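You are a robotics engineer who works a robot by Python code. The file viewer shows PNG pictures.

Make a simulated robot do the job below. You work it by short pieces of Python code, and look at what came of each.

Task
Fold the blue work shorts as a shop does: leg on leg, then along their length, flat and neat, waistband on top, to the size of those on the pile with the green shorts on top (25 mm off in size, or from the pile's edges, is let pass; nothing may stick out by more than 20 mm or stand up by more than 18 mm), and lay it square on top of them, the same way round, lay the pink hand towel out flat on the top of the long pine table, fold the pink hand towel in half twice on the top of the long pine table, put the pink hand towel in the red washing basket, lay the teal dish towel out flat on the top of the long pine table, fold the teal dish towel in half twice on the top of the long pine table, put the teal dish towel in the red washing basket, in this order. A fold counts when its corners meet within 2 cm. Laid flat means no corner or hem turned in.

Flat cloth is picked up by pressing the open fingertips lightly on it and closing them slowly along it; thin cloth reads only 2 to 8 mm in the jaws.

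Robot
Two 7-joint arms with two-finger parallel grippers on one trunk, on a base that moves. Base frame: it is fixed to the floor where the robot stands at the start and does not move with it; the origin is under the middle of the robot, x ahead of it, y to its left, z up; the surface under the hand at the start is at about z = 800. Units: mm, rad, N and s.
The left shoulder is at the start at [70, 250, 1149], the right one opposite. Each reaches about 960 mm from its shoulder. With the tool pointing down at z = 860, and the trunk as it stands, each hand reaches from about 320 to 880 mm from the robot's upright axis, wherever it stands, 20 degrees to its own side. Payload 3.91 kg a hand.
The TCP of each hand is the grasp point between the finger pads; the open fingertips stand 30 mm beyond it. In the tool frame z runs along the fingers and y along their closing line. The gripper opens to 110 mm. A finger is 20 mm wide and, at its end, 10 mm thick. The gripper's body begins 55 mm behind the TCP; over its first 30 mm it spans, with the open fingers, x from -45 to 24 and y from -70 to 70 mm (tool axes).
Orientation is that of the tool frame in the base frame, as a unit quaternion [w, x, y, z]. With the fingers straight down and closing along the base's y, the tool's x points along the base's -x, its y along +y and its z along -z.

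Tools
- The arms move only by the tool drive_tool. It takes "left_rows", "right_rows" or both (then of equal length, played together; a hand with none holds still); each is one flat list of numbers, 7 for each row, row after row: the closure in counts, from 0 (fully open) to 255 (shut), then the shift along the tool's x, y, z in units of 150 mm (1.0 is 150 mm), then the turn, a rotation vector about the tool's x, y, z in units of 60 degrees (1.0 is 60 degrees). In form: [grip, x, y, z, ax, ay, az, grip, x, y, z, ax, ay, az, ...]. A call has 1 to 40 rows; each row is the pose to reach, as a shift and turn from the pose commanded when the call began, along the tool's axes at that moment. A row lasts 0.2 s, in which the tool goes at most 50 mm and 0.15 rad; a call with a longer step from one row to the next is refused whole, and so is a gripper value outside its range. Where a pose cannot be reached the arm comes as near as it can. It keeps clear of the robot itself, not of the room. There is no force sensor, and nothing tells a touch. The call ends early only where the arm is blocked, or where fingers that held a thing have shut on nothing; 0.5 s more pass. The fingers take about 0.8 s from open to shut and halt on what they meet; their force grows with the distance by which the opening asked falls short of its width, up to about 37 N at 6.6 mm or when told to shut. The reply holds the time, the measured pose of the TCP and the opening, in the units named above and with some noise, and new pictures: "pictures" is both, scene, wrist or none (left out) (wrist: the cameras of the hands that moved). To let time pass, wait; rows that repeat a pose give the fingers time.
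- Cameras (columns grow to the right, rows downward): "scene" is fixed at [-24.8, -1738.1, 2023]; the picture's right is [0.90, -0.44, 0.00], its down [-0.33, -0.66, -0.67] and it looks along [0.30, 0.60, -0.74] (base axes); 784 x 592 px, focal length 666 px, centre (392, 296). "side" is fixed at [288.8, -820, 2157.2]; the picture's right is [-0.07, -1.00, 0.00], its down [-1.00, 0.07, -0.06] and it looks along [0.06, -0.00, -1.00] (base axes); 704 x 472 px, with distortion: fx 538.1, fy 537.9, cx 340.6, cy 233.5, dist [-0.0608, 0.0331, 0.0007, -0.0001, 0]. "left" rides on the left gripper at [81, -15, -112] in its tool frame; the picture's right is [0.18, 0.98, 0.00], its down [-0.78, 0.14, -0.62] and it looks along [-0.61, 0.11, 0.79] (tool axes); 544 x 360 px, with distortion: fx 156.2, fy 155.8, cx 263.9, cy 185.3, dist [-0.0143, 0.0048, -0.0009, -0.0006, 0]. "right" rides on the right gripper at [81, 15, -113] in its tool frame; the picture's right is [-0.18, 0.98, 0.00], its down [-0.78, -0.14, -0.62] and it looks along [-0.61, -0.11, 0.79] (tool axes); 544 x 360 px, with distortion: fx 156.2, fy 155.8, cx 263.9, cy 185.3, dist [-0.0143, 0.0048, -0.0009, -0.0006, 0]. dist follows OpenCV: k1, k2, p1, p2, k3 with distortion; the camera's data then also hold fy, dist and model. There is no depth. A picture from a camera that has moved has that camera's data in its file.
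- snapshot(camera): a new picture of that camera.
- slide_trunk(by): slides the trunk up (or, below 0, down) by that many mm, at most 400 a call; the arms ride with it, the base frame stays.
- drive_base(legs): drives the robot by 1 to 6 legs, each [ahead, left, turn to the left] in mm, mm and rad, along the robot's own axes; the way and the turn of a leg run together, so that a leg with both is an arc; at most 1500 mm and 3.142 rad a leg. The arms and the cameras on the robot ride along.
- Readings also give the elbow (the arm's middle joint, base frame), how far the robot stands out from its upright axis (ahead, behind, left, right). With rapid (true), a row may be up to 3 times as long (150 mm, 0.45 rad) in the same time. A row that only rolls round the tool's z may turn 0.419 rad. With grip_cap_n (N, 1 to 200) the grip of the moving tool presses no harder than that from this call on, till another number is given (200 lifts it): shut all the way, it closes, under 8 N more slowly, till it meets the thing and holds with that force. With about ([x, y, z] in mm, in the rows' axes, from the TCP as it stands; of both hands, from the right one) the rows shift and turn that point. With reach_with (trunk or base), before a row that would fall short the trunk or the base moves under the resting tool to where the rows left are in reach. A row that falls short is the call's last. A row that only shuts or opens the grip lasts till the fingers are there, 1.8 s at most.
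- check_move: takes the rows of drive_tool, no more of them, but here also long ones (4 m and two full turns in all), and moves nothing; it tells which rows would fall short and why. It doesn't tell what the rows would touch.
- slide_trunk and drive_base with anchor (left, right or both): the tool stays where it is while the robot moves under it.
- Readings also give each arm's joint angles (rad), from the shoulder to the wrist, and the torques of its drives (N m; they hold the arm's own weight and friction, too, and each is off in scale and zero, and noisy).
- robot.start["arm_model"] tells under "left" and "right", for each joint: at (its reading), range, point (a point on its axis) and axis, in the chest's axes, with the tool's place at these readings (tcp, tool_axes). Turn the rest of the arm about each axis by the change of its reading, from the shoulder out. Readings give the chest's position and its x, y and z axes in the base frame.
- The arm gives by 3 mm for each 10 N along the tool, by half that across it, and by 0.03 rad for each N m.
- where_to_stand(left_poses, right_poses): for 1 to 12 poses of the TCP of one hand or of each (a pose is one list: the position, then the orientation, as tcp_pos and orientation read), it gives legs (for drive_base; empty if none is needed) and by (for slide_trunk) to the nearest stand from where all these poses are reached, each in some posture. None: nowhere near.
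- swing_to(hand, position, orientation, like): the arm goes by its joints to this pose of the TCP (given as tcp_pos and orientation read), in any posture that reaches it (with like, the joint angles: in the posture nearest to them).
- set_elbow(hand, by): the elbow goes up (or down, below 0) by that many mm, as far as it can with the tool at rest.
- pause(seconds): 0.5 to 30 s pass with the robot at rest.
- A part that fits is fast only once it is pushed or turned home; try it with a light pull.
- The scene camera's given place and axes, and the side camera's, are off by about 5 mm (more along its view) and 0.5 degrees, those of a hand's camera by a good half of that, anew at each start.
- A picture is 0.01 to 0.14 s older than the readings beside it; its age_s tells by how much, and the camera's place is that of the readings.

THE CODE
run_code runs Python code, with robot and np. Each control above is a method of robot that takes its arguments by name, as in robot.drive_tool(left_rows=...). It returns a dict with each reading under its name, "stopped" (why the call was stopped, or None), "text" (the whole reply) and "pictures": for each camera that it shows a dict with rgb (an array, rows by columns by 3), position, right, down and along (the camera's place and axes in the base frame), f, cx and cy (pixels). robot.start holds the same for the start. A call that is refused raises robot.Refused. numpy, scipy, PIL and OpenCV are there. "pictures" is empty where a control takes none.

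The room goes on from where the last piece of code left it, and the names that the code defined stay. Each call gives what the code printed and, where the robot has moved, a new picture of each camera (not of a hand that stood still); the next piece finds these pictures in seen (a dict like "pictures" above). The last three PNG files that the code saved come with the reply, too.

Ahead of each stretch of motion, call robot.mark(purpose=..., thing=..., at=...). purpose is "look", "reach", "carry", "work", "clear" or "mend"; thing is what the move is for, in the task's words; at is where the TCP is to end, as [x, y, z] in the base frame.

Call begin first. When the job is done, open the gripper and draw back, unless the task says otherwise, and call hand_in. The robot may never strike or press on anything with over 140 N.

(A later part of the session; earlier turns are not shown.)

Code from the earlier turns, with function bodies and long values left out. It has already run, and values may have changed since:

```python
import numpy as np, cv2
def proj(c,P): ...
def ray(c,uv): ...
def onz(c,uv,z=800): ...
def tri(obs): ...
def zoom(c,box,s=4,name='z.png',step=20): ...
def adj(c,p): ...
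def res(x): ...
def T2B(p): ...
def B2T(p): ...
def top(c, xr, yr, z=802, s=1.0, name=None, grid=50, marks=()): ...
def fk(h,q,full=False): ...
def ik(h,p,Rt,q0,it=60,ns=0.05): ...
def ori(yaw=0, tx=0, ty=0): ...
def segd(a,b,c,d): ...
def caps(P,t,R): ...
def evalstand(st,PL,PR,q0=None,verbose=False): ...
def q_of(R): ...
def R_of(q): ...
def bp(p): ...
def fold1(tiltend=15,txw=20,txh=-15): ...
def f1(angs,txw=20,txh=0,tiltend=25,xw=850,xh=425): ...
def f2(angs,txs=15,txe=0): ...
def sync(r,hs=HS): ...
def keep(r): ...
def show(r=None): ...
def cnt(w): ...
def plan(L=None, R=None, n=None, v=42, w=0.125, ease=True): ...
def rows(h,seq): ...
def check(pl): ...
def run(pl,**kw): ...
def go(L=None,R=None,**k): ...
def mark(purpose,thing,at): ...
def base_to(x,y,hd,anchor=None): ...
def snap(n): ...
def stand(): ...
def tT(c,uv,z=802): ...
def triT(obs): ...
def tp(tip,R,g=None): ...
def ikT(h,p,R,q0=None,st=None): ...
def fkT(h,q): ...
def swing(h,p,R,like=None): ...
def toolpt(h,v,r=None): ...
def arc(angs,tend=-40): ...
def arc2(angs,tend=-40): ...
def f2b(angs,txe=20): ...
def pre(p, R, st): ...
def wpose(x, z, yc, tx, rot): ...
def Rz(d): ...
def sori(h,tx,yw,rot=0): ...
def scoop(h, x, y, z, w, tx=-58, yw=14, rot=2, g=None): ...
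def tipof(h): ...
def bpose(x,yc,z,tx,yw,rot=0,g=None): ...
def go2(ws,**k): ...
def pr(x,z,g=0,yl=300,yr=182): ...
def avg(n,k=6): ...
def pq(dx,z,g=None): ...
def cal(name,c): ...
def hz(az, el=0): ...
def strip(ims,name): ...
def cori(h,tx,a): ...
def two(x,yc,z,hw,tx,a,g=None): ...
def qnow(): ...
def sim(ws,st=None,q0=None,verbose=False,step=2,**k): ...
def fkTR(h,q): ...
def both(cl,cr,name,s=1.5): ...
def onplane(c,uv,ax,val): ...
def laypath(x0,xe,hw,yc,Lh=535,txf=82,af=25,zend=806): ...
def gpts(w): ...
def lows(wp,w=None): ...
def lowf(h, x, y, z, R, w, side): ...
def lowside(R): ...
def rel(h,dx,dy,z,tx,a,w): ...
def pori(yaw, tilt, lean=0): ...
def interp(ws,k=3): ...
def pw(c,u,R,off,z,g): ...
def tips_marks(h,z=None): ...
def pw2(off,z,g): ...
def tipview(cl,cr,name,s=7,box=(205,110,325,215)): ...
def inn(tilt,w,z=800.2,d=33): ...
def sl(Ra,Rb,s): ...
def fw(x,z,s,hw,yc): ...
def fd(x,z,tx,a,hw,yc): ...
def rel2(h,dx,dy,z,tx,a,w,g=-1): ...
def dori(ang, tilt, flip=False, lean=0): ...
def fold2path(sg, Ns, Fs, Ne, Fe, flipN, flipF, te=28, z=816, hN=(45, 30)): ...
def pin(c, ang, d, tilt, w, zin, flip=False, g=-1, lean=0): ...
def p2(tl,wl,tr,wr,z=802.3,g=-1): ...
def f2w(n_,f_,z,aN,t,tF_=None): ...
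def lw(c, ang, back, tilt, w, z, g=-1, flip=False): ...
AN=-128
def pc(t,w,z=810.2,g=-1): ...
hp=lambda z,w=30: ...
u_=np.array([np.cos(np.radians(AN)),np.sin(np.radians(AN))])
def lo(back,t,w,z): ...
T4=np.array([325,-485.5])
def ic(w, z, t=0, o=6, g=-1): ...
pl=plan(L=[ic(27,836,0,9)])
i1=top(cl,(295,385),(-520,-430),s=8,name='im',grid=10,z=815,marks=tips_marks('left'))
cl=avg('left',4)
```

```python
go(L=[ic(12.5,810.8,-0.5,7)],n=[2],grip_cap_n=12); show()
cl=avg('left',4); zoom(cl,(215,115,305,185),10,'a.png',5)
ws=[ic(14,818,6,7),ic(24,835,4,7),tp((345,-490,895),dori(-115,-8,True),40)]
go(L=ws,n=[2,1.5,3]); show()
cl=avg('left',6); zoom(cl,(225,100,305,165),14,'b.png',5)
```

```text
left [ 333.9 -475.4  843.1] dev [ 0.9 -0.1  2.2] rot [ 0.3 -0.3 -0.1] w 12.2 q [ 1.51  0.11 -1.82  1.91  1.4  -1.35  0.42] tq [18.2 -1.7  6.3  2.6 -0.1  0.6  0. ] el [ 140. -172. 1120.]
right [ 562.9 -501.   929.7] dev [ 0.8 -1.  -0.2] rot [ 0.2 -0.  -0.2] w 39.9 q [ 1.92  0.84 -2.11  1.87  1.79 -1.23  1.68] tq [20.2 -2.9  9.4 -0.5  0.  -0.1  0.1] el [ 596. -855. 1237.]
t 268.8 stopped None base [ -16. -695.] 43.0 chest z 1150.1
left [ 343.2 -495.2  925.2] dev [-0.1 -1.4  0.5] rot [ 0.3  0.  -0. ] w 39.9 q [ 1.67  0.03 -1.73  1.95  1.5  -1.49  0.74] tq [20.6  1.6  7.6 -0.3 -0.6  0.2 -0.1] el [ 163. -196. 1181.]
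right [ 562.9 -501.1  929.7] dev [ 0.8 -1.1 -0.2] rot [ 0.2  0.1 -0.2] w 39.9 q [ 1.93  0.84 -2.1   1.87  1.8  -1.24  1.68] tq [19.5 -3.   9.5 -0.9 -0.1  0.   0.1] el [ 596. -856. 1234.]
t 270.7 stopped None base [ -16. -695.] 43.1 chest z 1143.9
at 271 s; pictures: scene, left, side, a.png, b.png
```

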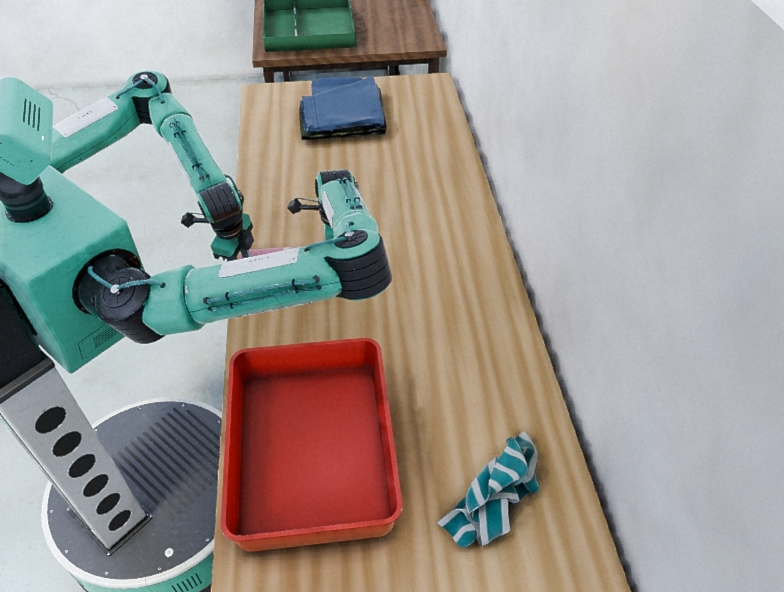

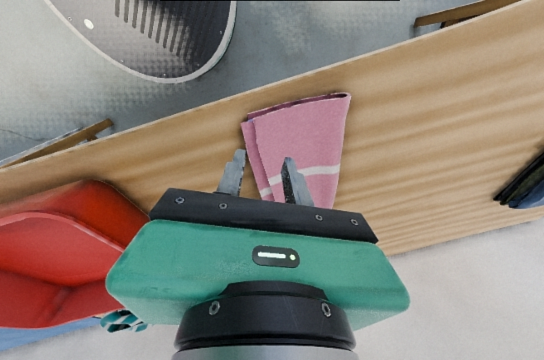

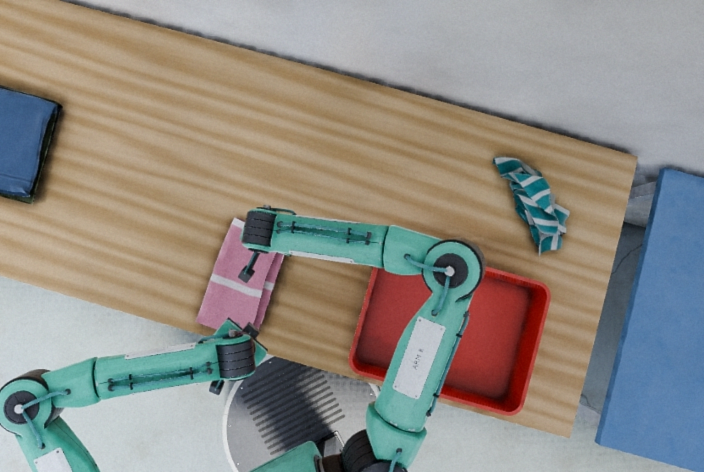

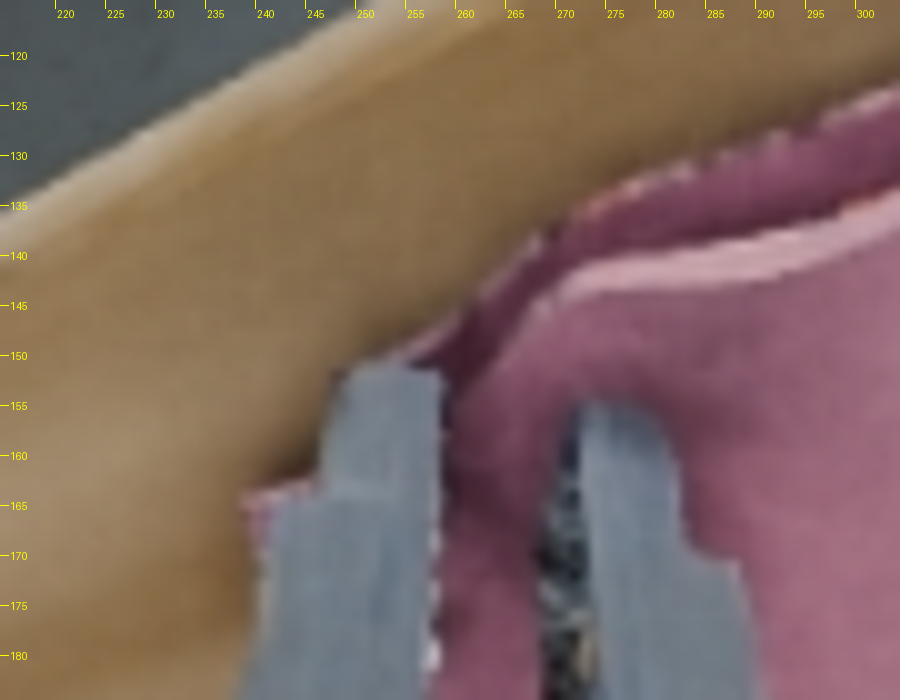

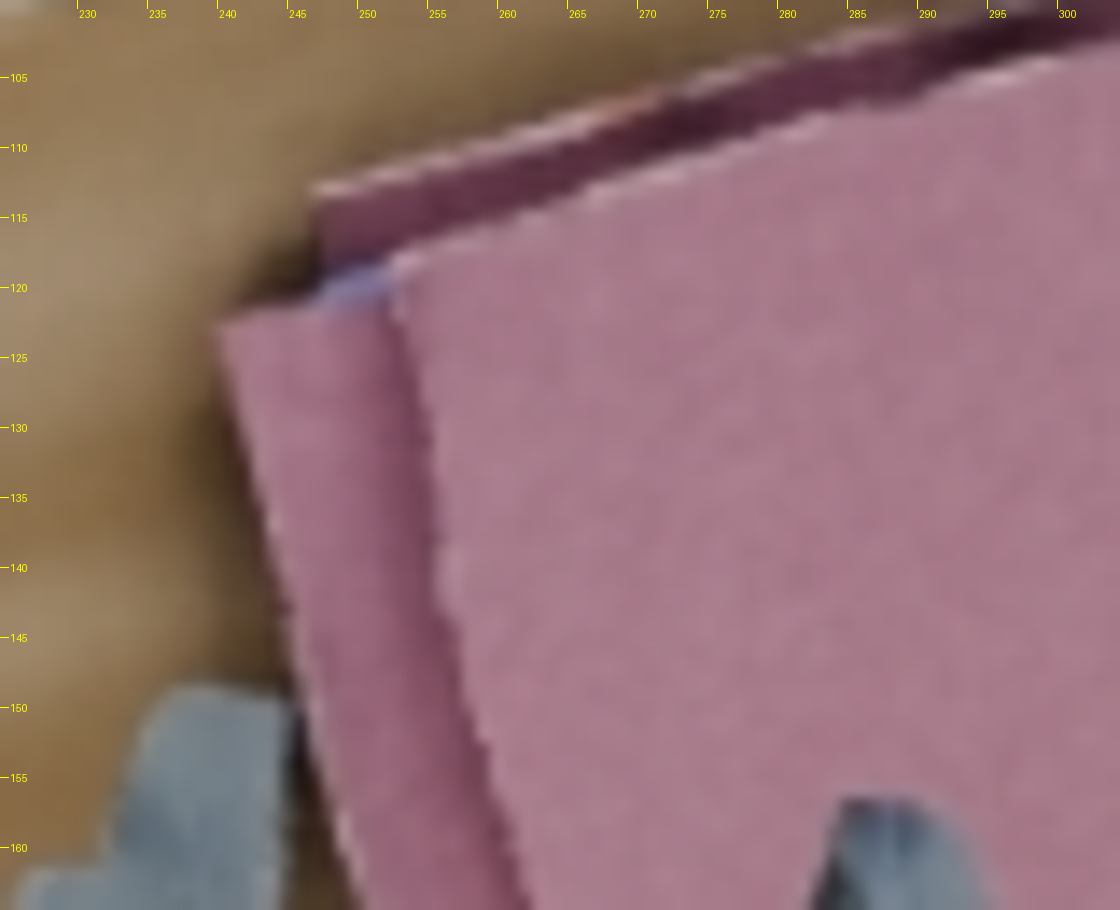

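```python
Cn=[tT(cl,(246.8,112.8),801),tT(cl,(247.6,119.6),805),tT(cl,(240.2,122.5),809),tT(cl,(252.3,118.3),813)]
print([c_.round(1) for c_ in Cn]); print(np.round([[np.linalg.norm(a-b) for a in Cn] for b in Cn],1)); print(np.round([[np.linalg.norm((a-b)[:2]) for a in Cn] for b in Cn],1))
top(cl,(295,385),(-530,-330),s=7,name='b.png',grid=10,z=811)
cd=avg('side',4); top(cd,(270,700),(-560,-200),s=2.2,name='a.png',z=810)
```

```text
[array([ 316.7, -494.1,  801. ]), array([ 324.5, -495.8,  805. ]), array([ 324. , -506.7,  809. ]), array([ 322.4, -488.9,  813. ])]
[[ 0.   9.  16.6 14.3]
 [ 9.   0.  11.6 10.8]
 [16.6 11.6  0.  18.3]
 [14.3 10.8 18.3  0. ]]
[[ 0.   8.  14.6  7.7]
 [ 8.   0.  10.9  7.2]
 [14.6 10.9  0.  17.9]
 [ 7.7  7.2 17.9  0. ]]
at 271 s; pictures: b.png, a.png
```

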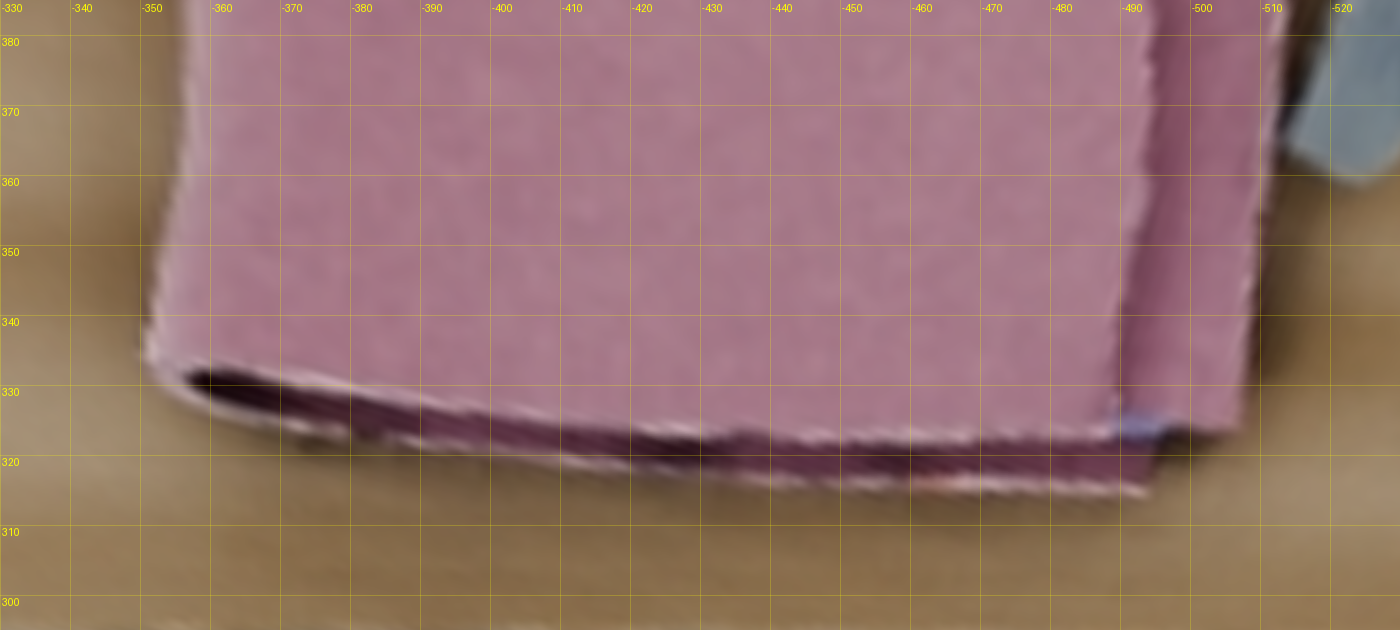

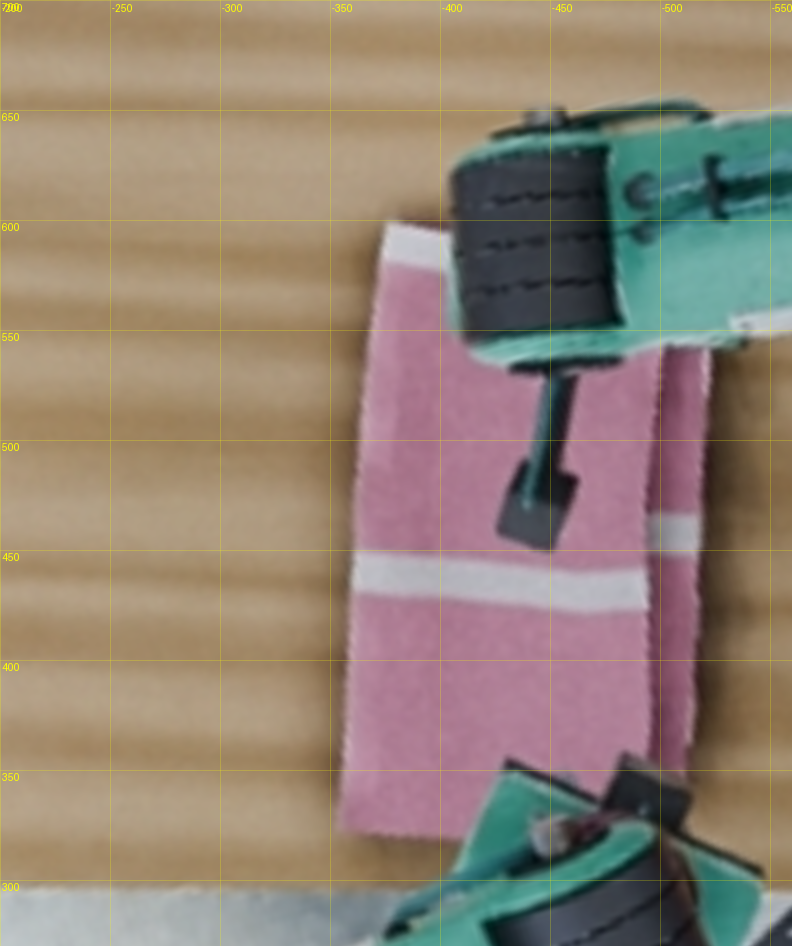

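```python
FE=np.array([593,-443.]); AF=-4.5
def park(st,h,f,l,z,yaw=None):
    x,y,hd,_=st; p=np.array([x,y,0])+Rz(hd)@np.array([f,l,0]); p[2]=z
    return tp(p,Rz(hd)@ori((-50 if h=='left' else 50) if yaw is None else yaw),None)
def rt(x,y,z,yaw,t=0,g=None): return tp((x,y,z),pori(yaw,t),g)
carry=[pin(FE,AF,45,-11,50,835,True),pin(FE,AF,45,-11,50,810,True),rt(520,-442,920,85),rt(455,-445,1080,80),rt(460,-560,1215,55),rt(478,-770,1215,5),rt(478,-792,1070,0),rt(478,-900,945,0),rt(478,-1025,822,0,8),rt(478,-1025,1000,0)]
st=stand()
for cz in(1149,1250,1320,1380):
    s2=(st[0],st[1],st[2],cz); L_=park(s2,'left',430,330,cz-170)
    print(cz,evalstand(s2,*interp([(L_,c) for c in carry],2),qnow(),verbose=cz==1320))
print(L_[0].round())
```

```text
1149 (60, 337, np.float64(0.02), 200)
1250 (14, 324, np.float64(0.02), 195)
 l e0 [ 1.76  1.25 -1.63  2.23  1.69 -1.63  0.11] el[-291.  -95. 1345.] r e0 [ 1.07  0.64 -1.49  1.34  1.42 -1.27 -0.06] el[ 568. -793. 1163.] 376
 l e0 [ 1.75  1.25 -1.63  2.23  1.69 -1.63  0.11] el[-291.  -95. 1345.] r e0 [ 1.02  0.63 -1.45  1.32  1.39 -1.28 -0.08] el[ 562. -793. 1150.] 376
 l e0 [ 1.75  1.25 -1.63  2.23  1.69 -1.63  0.11] el[-291.  -95. 1345.] r e0 [ 1.    0.61 -1.43  1.29  1.37 -1.27 -0.09] el[ 558. -790. 1142.] 376
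 l e0 [ 1.75  1.25 -1.62  2.23  1.69 -1.63  0.11] el[-291.  -95. 1345.] r e0 [ 1.07  0.67 -1.46  1.53  1.29 -1.34  0.12] el[ 571. -804. 1168.] 376
 l e0 [ 1.75  1.25 -1.62  2.23  1.69 -1.63  0.11] el[-291.  -95. 1345.] r e0 [ 1.19  0.69 -1.53  1.72  1.25 -1.42  0.31] el[ 584. -802. 1203.] 376
 l e0 [ 1.75  1.25 -1.62  2.23  1.69 -1.63  0.11] el[-291.  -95. 1344.] r e0 [ 1.39  0.7  -1.61  1.87  1.39 -1.46  0.49] el[ 597. -795. 1264.] 376
 l e0 [ 1.75  1.25 -1.62  2.23  1.69 -1.63  0.11] el[-291.  -95. 1344.] r e0 [ 1.59  0.69 -1.66  1.97  1.56 -1.5   0.63] el[ 600. -785. 1328.] 330
 l e0 [ 1.75  1.25 -1.62  2.23  1.69 -1.63  0.11] el[-291.  -95. 1344.] r e0 [ 1.76  0.83 -1.66  2.1   1.71 -1.55  0.84] el[ 599. -845. 1373.] 355
 l e0 [ 1.75  1.25 -1.62  2.23  1.69 -1.63  0.11] el[-291.  -95. 1344.] r e0 [ 1.93  0.97 -1.65  2.19  1.87 -1.63  1.01] el[ 586. -907. 1406.] 376
 l e0 [ 1.74  1.25 -1.62  2.23  1.69 -1.64  0.11] el[-291.  -95. 1344.] r e0 [ 1.97  1.28 -1.62  2.35  1.89 -1.72  1.32] el[  551. -1021.  1373.] 376
 l e0 [ 1.74  1.25 -1.61  2.23  1.69 -1.64  0.11] el[-291.  -95. 1344.] r e0 [ 1.56  1.63 -1.14  2.44  1.91 -1.84  1.52] el[  473. -1125.  1330.] 376
 l e0 [ 1.74  1.25 -1.61  2.23  1.69 -1.64  0.11] el[-291.  -95. 1344.] r e2 [ 1.01  1.76 -0.91  2.49  1.72 -1.56  1.48] el[  440. -1150.  1364.] 376
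 l e0 [ 1.74  1.25 -1.61  2.23  1.69 -1.64  0.11] el[-291.  -95. 1343.] r e5 [ 0.68  1.82 -0.91  2.49  1.52 -1.29  1.51] el[  438. -1146.  1394.] 376
 l e0 [ 1.74  1.25 -1.61  2.23  1.69 -1.64  0.11] el[-291.  -95. 1343.] r e0 [ 0.58  1.93 -1.15  2.47  1.33 -1.    1.44] el[  417. -1150.  1430.] 376
 l e0 [ 1.74  1.25 -1.61  2.23  1.69 -1.64  0.11] el[-291.  -95. 1343.] r e0 [ 0.44  1.95 -1.32  2.38  1.15 -0.75  1.42] el[  424. -1142.  1441.] 376
 l e0 [ 1.74  1.25 -1.61  2.23  1.69 -1.64  0.11] el[-291.  -95. 1343.] r e0 [ 0.23  1.93 -1.43  2.21  0.99 -0.38  1.44] el[  444. -1126.  1441.] 376
 l e0 [ 1.74  1.25 -1.61  2.23  1.69 -1.64  0.11] el[-291.  -95. 1343.] r e0 [ 0.18  1.83 -1.58  1.99  0.92 -0.09  1.42] el[  459. -1127.  1403.] 376
 l e0 [ 1.74  1.25 -1.61  2.23  1.69 -1.64  0.11] el[-291.  -95. 1343.] r e0 [-0.04  2.07 -1.38  2.17  1.08 -0.09  1.34] el[  455. -1086.  1497.] 376
 l e0 [ 1.74  1.25 -1.61  2.23  1.69 -1.64  0.11] el[-291.  -95. 1343.] r e0 [-0.31  2.39 -1.26  2.3   1.04  0.1   1.52] el[ 463. -977. 1587.] 376
1320 (8, 330, np.float64(0.02), 195)
1380 (7, 345, np.float64(0.02), 195)
[  73. -160. 1240.]
at 271 s; pictures: none, as the robot has not moved
```

```python
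st=stand(); L_=park(st,'left',430,300,1000)
print(evalstand(st,*interp([(L_,c) for c in carry[:3]+[rt(411,-432,1085,62)]],2),qnow()))
s2=(st[0],st[1],0,st[3]+145); L2_=park(s2,'left',430,300,1145)
print(evalstand(s2,*interp([(L2_,c) for c in [rt(478,-792,1230,19)]+carry[6:]+[pin((709,-1139),180,30,-5,36,802,True)]],2),qnow(),verbose=True))
mark('reach','pink hand towel',pin(FE,AF,45,-11,50,810,True)[0])
ws=[(L_,pin(FE,AF,45,-11,50,838,True))]
print(sim(ws)); go2(ws); show()
cr=avg('right',3); cd=avg('side',3)
top(cr,(520,640),(-520,-360),s=6,name='im',grid=10,z=812,marks=tips_marks('right')).save('a.png'); top(cd,(270,700),(-560,-200),s=2.2,name='b.png',z=810)
```

```text
(0, 258, np.float64(0.28), 247)
 l e0 [ 1.85  1.17 -1.65  2.23  1.76 -1.64  0.19] el[ 219.  -82. 1335.] r e0 [ 2.02  0.58 -1.68  1.9   1.97 -1.58  0.97] el[  363. -1144.  1438.] 256
 l e0 [ 1.84  1.17 -1.65  2.23  1.76 -1.64  0.19] el[ 219.  -82. 1334.] r e0 [ 1.87  0.59 -1.71  1.97  1.82 -1.5   1.19] el[  379. -1149.  1390.] 246
 l e0 [ 1.84  1.17 -1.65  2.23  1.76 -1.64  0.19] el[ 219.  -82. 1334.] r e0 [ 1.7   0.59 -1.73  1.99  1.64 -1.45  1.39] el[  391. -1149.  1334.] 257
 l e0 [ 1.84  1.17 -1.65  2.23  1.76 -1.64  0.19] el[ 219.  -82. 1334.] r e0 [ 1.54  0.73 -1.71  2.03  1.48 -1.44  1.3 ] el[  362. -1194.  1278.] 324
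 l e0 [ 1.84  1.17 -1.65  2.23  1.76 -1.64  0.19] el[ 219.  -82. 1334.] r e0 [ 1.34  0.85 -1.65  2.01  1.33 -1.41  1.18] el[  322. -1230.  1227.] 376
 l e0 [ 1.84  1.17 -1.65  2.23  1.76 -1.64  0.19] el[ 219.  -82. 1334.] r e0 [ 1.09  0.99 -1.49  1.94  1.25 -1.31  0.97] el[  261. -1267.  1184.] 376
 l e0 [ 1.84  1.17 -1.65  2.23  1.76 -1.64  0.19] el[ 219.  -82. 1334.] r e0 [ 0.86  1.07 -1.35  1.81  1.26 -1.17  0.73] el[  212. -1285.  1159.] 376
 l e0 [ 1.84  1.17 -1.65  2.23  1.76 -1.65  0.19] el[ 219.  -82. 1334.] r e0 [ 0.99  1.12 -1.3   1.95  1.3  -1.37  0.81] el[  215. -1294.  1191.] 376
 l e0 [ 1.84  1.17 -1.65  2.23  1.76 -1.65  0.19] el[ 219.  -82. 1334.] r e0 [ 1.32  1.14 -1.47  2.03  1.43 -1.5   0.89] el[  230. -1298.  1248.] 376
 l e0 [ 1.84  1.17 -1.65  2.23  1.76 -1.65  0.19] el[ 219.  -82. 1334.] r e0 [ 1.17  0.97 -1.44  1.53  1.35 -1.32  1.35] el[  274. -1262.  1200.] 376
 l e0 [ 1.84  1.17 -1.65  2.23  1.76 -1.65  0.19] el[ 219.  -82. 1334.] r e0 [ 1.05  0.61 -1.22  0.75  1.25 -1.2   1.68] el[  348. -1157.  1128.] 376
(0, 246, np.float64(0.28), 247)
(0, 119, np.float64(0.23), 179)
left [  93.9 -182.9 1031.1] dev [ 0.6 -1.1  1.1] rot [ 0.1  0.1 -0.2] w 39.9 q [ 1.86  1.19 -1.65  2.26  1.76 -1.65  0.21] tq [12.4 -3.7  6.9 -1.5 -0.5  0.3 -0.1] el [-263.  -86. 1192.]
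right [ 578.4 -442.4  862.7] dev [ 0.1 -0.6  0. ] rot [-0.1  0.  -0.3] w 49.7 q [ 1.66  0.72 -1.95  1.61  1.83 -1.23  0.06] tq [23.1 -0.1 10.1  0.6  0.1  0.   0. ] el [ 605. -799. 1168.]
t 274.6 stopped None base [ -16. -695.] 43.1 chest z 1146.9
at 275 s; pictures: scene, right, left, side, a.png, b.png
```

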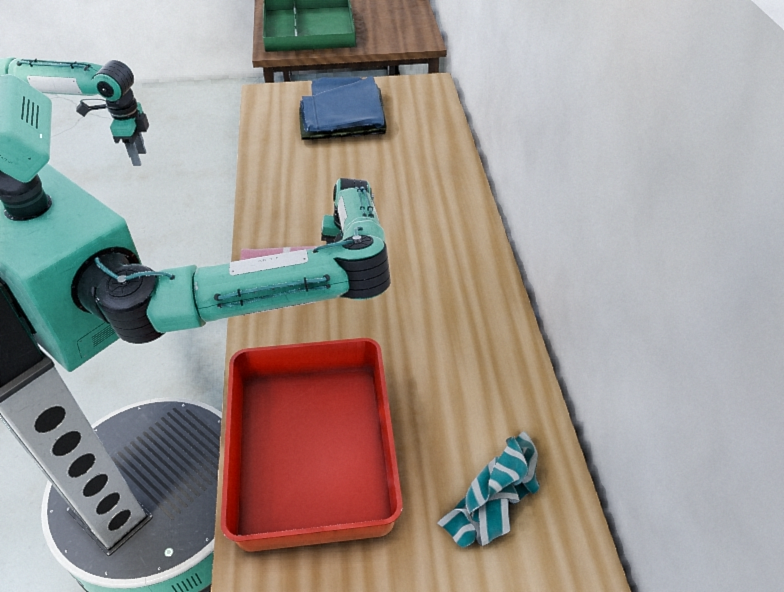

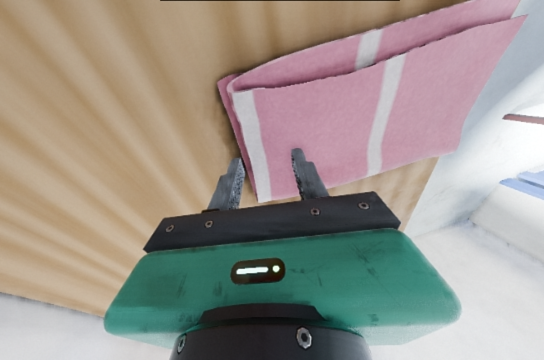

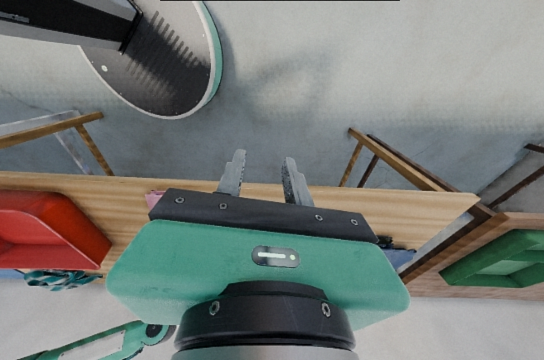

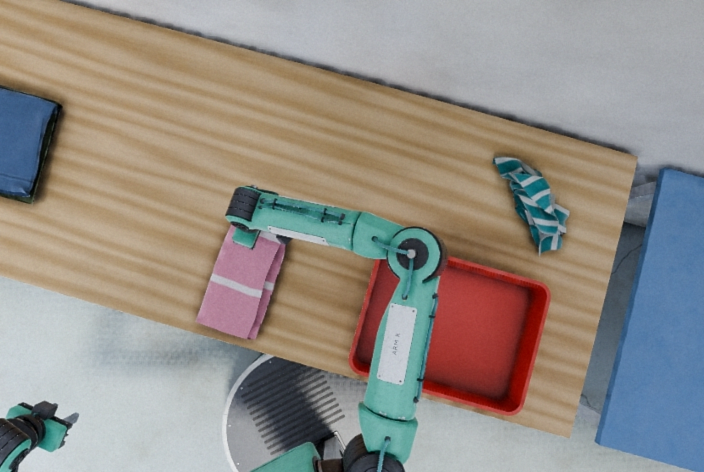

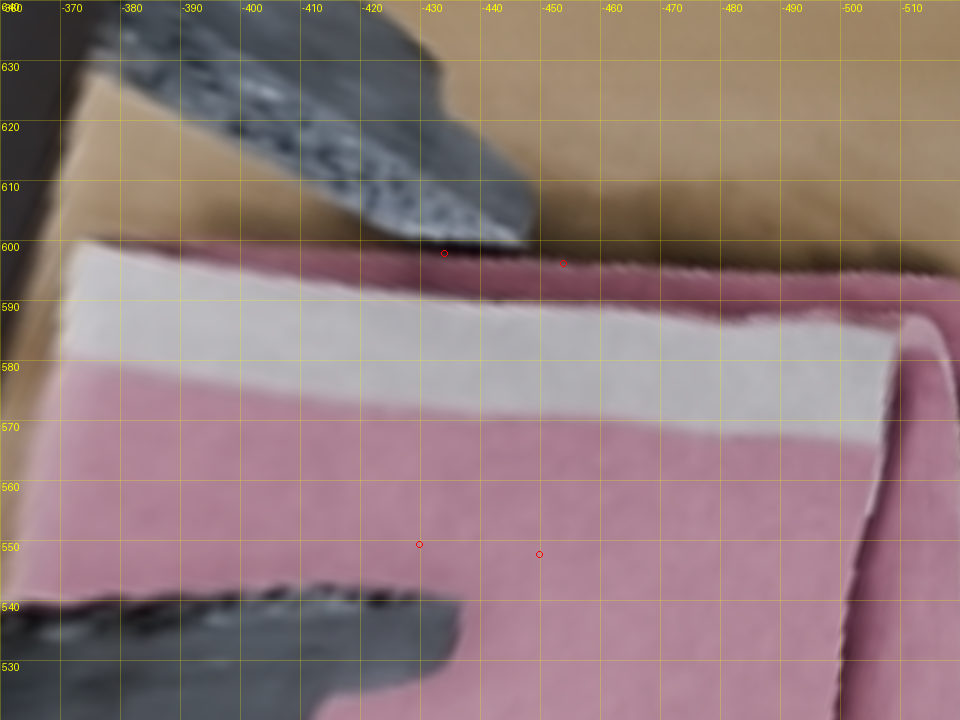

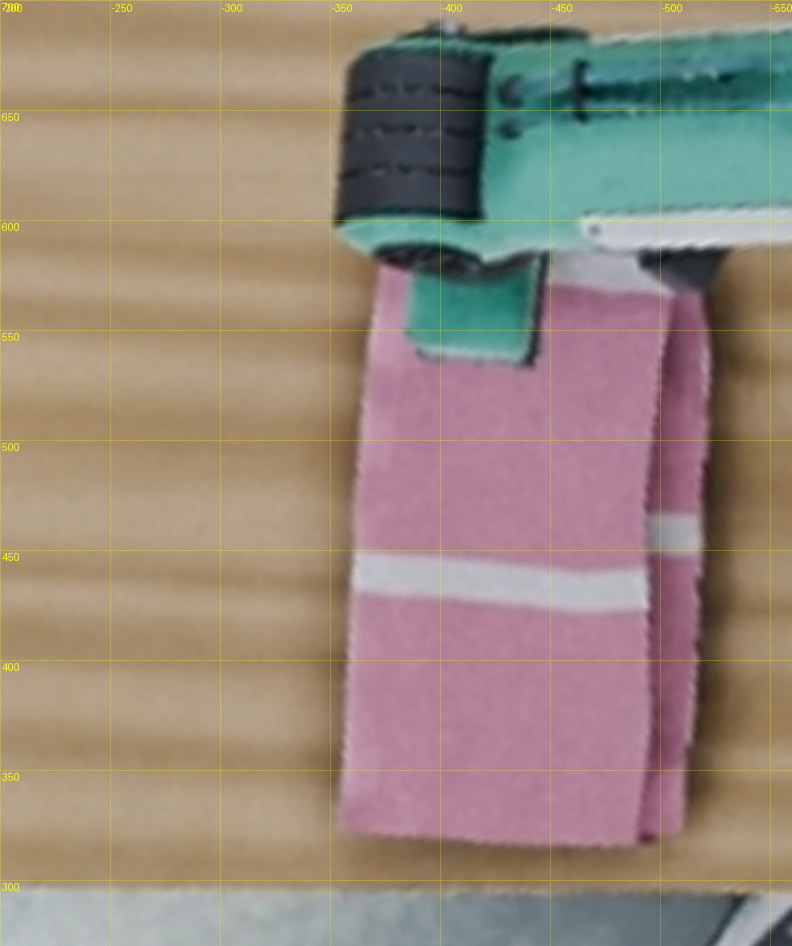

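```python
FE=np.array([598,-443.])
def pf(t,w,z=810.6,g=-1): return pin(FE,AF,45,t,w,z,True,g=g)
go(R=[pf(-11.5,50)],n=[3]); show()
go(R=[pf(-14,38),pf(-10,32),pf(0,26)],n=[2,1.5,2],grip_cap_n=16); show()
cr=avg('right',3); zoom(cr,(195,60,355,220),6,'a.png',10)
```

```text
left [  93.1 -183.2 1031.3] dev [-0.1 -1.4  1.3] rot [ 0.1  0.1 -0.1] w 39.9 q [ 1.86  1.19 -1.65  2.26  1.77 -1.65  0.21] tq [12.5 -4.2  6.  -1.8 -0.6  0.4 -0.1] el [-264.  -86. 1191.]
right [ 583.3 -442.6  836.7] dev [-0.2 -0.7  1.7] rot [-0.1  0.2 -0.3] w 50.0 q [ 1.63  0.71 -1.97  1.57  1.84 -1.19  0.02] tq [20.9  0.5  8.6  0.2 -0.5  0.   0.1] el [ 605. -794. 1156.]
t 275.6 stopped None base [ -16. -695.] 43.1 chest z 1144.8
left [  93.1 -183.2 1031. ] dev [-0.1 -1.4  1. ] rot [ 0.1  0.2 -0.1] w 39.9 q [ 1.86  1.19 -1.65  2.26  1.77 -1.65  0.21] tq [12.7 -4.1  6.4 -1.5 -0.5  0.4 -0.1] el [-264.  -86. 1191.]
right [ 566.5 -441.4  842.2] dev [ 0.4 -0.9  1.6] rot [ 0.3  0.  -0.1] w 24.5 q [ 1.7   0.69 -2.04  1.71  1.62 -1.17  0.25] tq [21.1 -0.2  8.2 -0.  -0.5 -0.1  0.1] el [ 603. -785. 1176.]
t 277.3 stopped None base [ -16. -695.] 43.0 chest z 1144.8
at 277 s; pictures: scene, right, side, a.png
```

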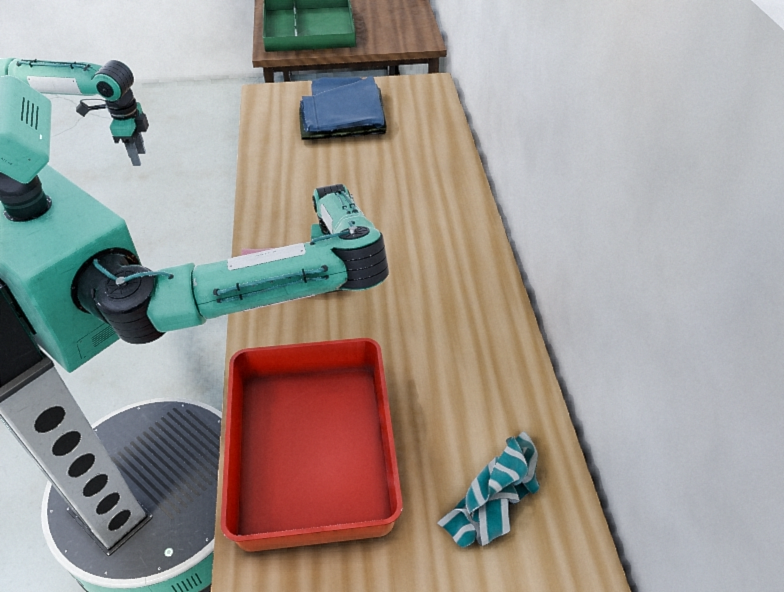

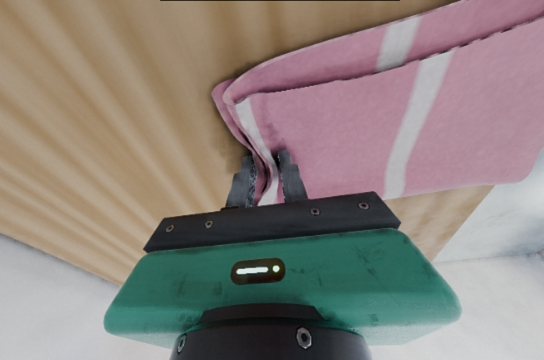

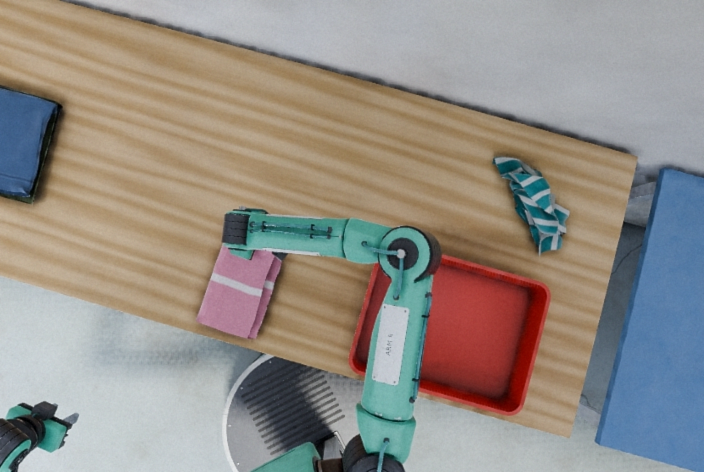

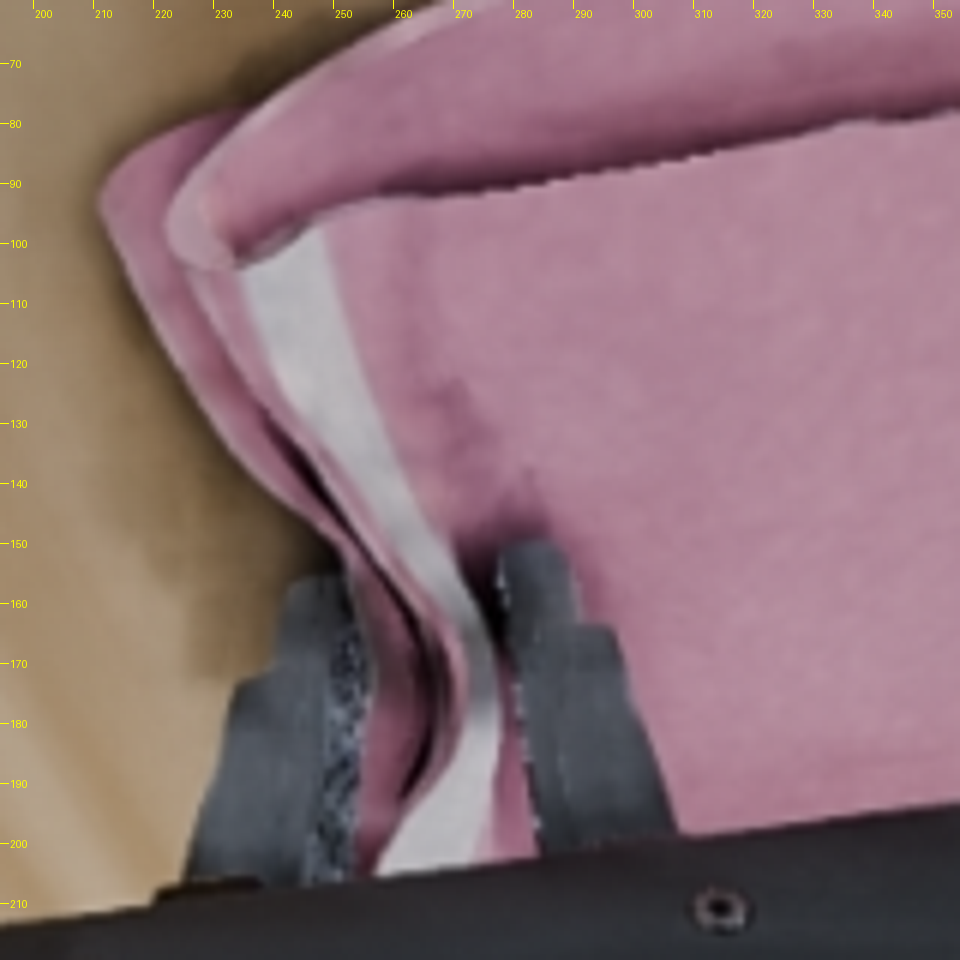

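```python
go(R=[pf(0,13,810.8,0)],n=[2],grip_cap_n=18); go(R=[pf(0,13,810.8,0)],n=[1]); show()
mark('carry','pink hand towel',rt(478,-1025,822,0)[0])
pl=plan(R=[rt(552,-441,835,85.5),rt(490,-438,935,84),rt(411,-432,1085,72)],v=26,w=.08); check(pl); run(pl)
sync(keep(robot.slide_trunk(by=150))); show()
cs=snap('scene'); cr=snap('right'); cl=snap('left'); zoom(cs,(150,0,450,330),3,'a.png',20); both(cl,cr,'b.png')
```

```text
left [  93.4 -183.  1030.7] dev [ 0.1 -1.2  0.7] rot [ 0.1  0.2 -0.1] w 39.9 q [ 1.86  1.19 -1.65  2.26  1.77 -1.65  0.21] tq [13.6 -4.4  6.9 -1.6 -0.4  0.3 -0.1] el [-263.  -85. 1190.]
right [ 560.5 -440.1  843.4] dev [ 0.9 -0.1  2.6] rot [-0.1 -0.1 -0. ] w 11.5 q [ 1.71  0.67 -2.05  1.72  1.62 -1.17  0.27] tq [19.6 -0.9  7.4  1.7  0.1  0.   0.1] el [ 602. -780. 1180.]
t 279.0 stopped None base [ -15. -695.] 43.0 chest z 1143.2
check 14 rows: every row is in reach
left [  93.1 -182.7 1180.3] dev [0. 0. 0.] rot [0. 0. 0.] w 39.9 q [ 1.85  1.19 -1.64  2.26  1.77 -1.65  0.21] tq [13.4 -3.3  6.8 -1.  -0.3  0.2 -0.2] el [-264.  -86. 1340.]
right [ 411.5 -432.1 1264.4] dev [0. 0. 0.] rot [0. 0. 0.] w 9.4 q [ 2.14  0.57 -1.81  1.94  2.04 -1.49  0.78] tq [20.3 -1.2  9.2 -3.6 -0.  -0.1  0.1] el [ 558. -774. 1477.]
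t 284.9 stopped None base [ -16. -695.] 43.0 chest z 1293.7
at 285 s; pictures: scene, right, left, side, a.png, b.png
```

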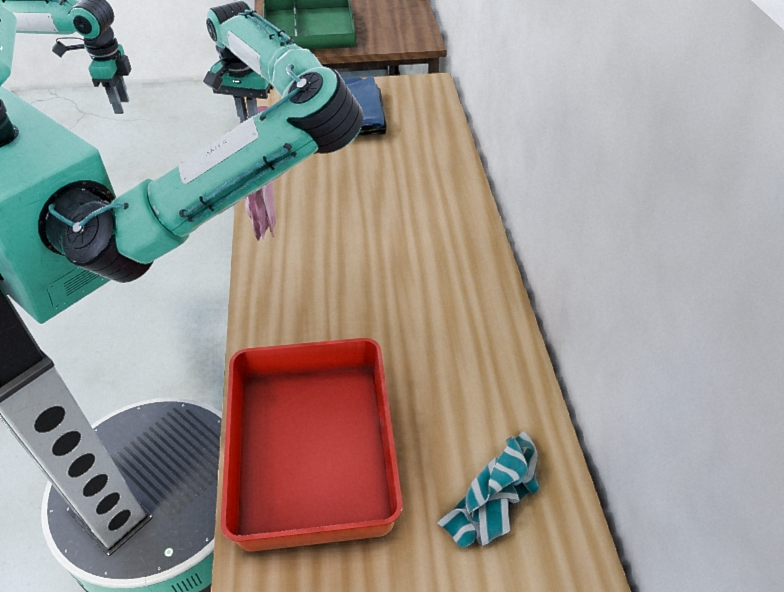

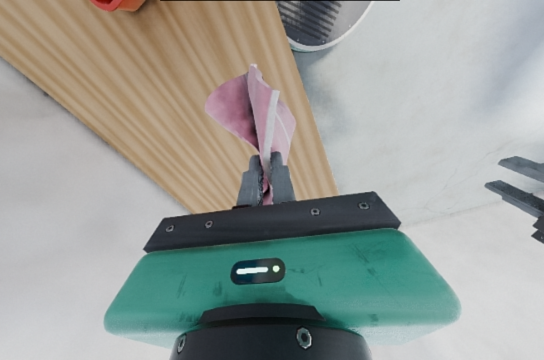

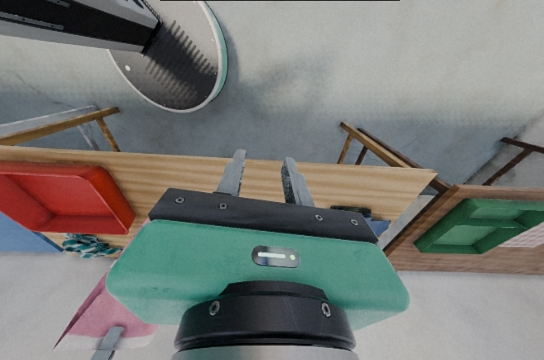

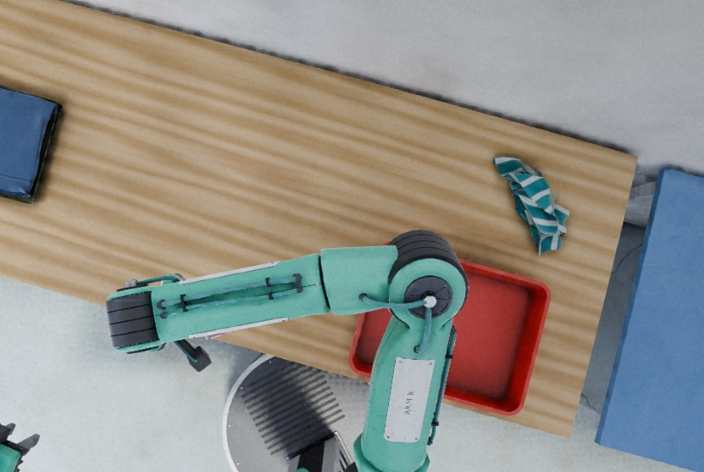

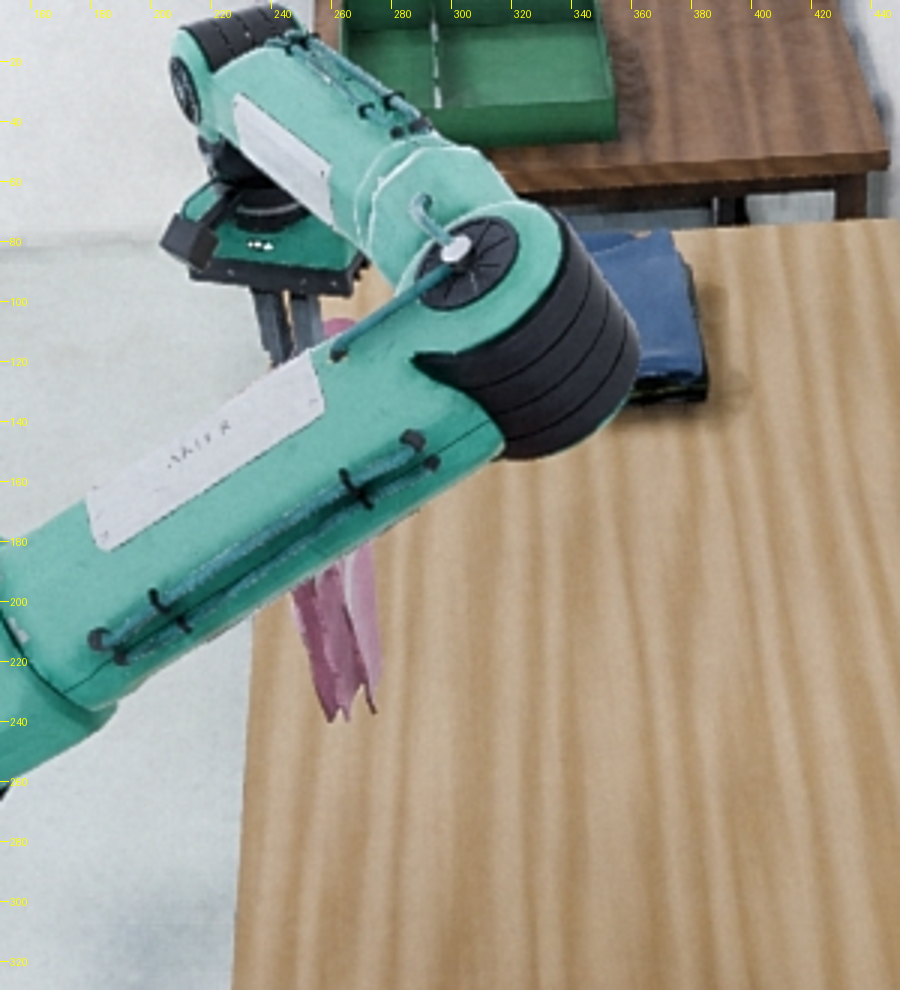

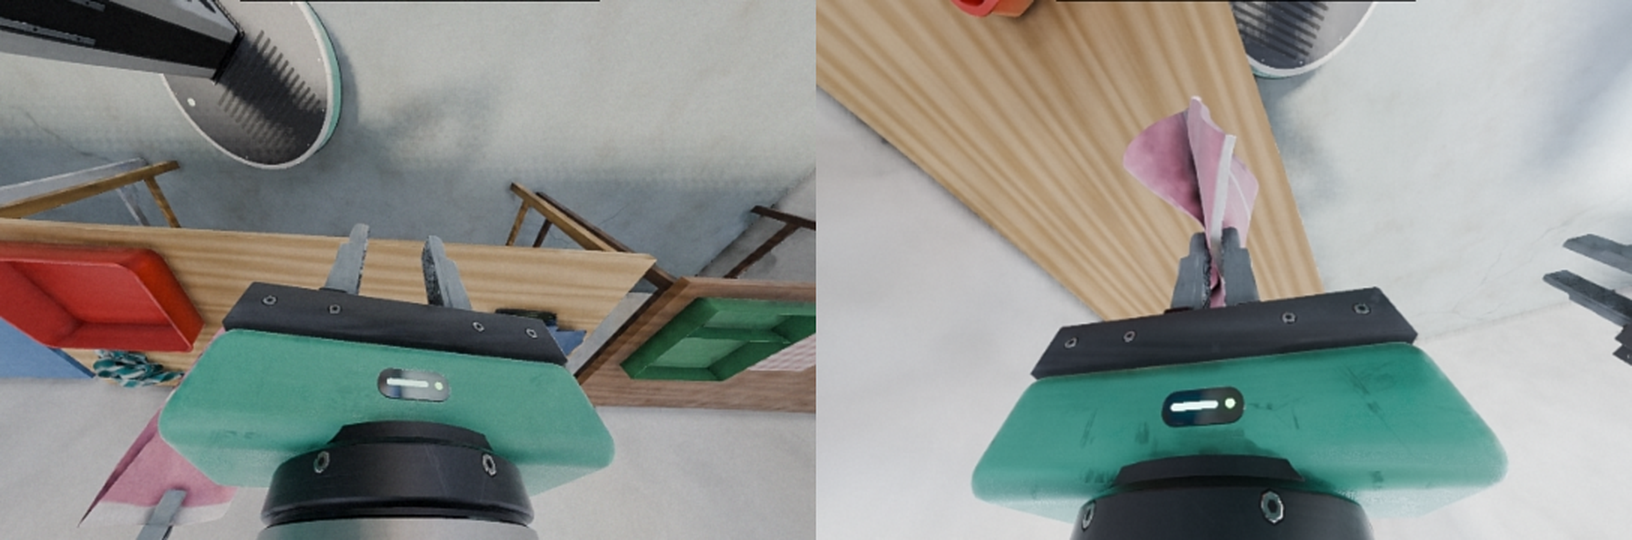

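```python
base_to(-16,-695,0); show()
print(tipof('right'))
pl=plan(R=[rt(478,-812,1160,8),rt(478,-806,1085,0)],v=24,w=.09); check(pl); run(pl); show()
cs=snap('scene'); cd=snap('side'); cr=snap('right'); zoom(cs,(180,200,460,570),3,'a.png',20); zoom(cr,(150,20,390,220),4,'b.png',20)
```

```text
left [ 413.4 -397.  1181.4] dev [0. 0. 0.] rot [0. 0. 0.] w 39.9 q [ 1.86  1.19 -1.64  2.26  1.77 -1.65  0.21] tq [12.7 -4.7  6.3 -1.5 -0.4  0.4 -0.1] el [ 221.  -82. 1340.]
right [ 472.7 -797.1 1265.2] dev [0. 0. 0.] rot [0. 0. 0.] w 9.1 q [ 2.14  0.57 -1.8   1.94  2.04 -1.49  0.78] tq [19.3 -1.1  8.6 -3.8 -0.2 -0.   0.2] el [  344. -1147.  1477.]
t 291.0 stopped None base [ -13. -693.] -0.7 chest z 1294.0
[ 472.79804606 -797.17119352 1235.20011997]
check 9 rows: every row is in reach
left [ 413.6 -396.6 1181.2] dev [ 0.3  0.4 -0.2] rot [0. 0. 0.] w 39.9 q [ 1.85  1.19 -1.64  2.26  1.77 -1.65  0.21] tq [13.1 -3.7  6.3 -1.7 -0.4  0.4 -0.1] el [ 221.  -81. 1341.]
right [ 478.5 -806.3 1114.5] dev [ 0.5 -0.3 -0.5] rot [0.1 0.  0.1] w 9.1 q [ 1.98  0.56 -2.02  2.02  1.79 -1.23  1.34] tq [21.1 -0.1  8.7 -0.7 -0.1  0.   0.1] el [  373. -1144.  1426.]
t 293.8 stopped None base [ -13. -693.] -0.6 chest z 1294.7
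at 294 s; pictures: scene, right, left, side, a.png, b.png
```

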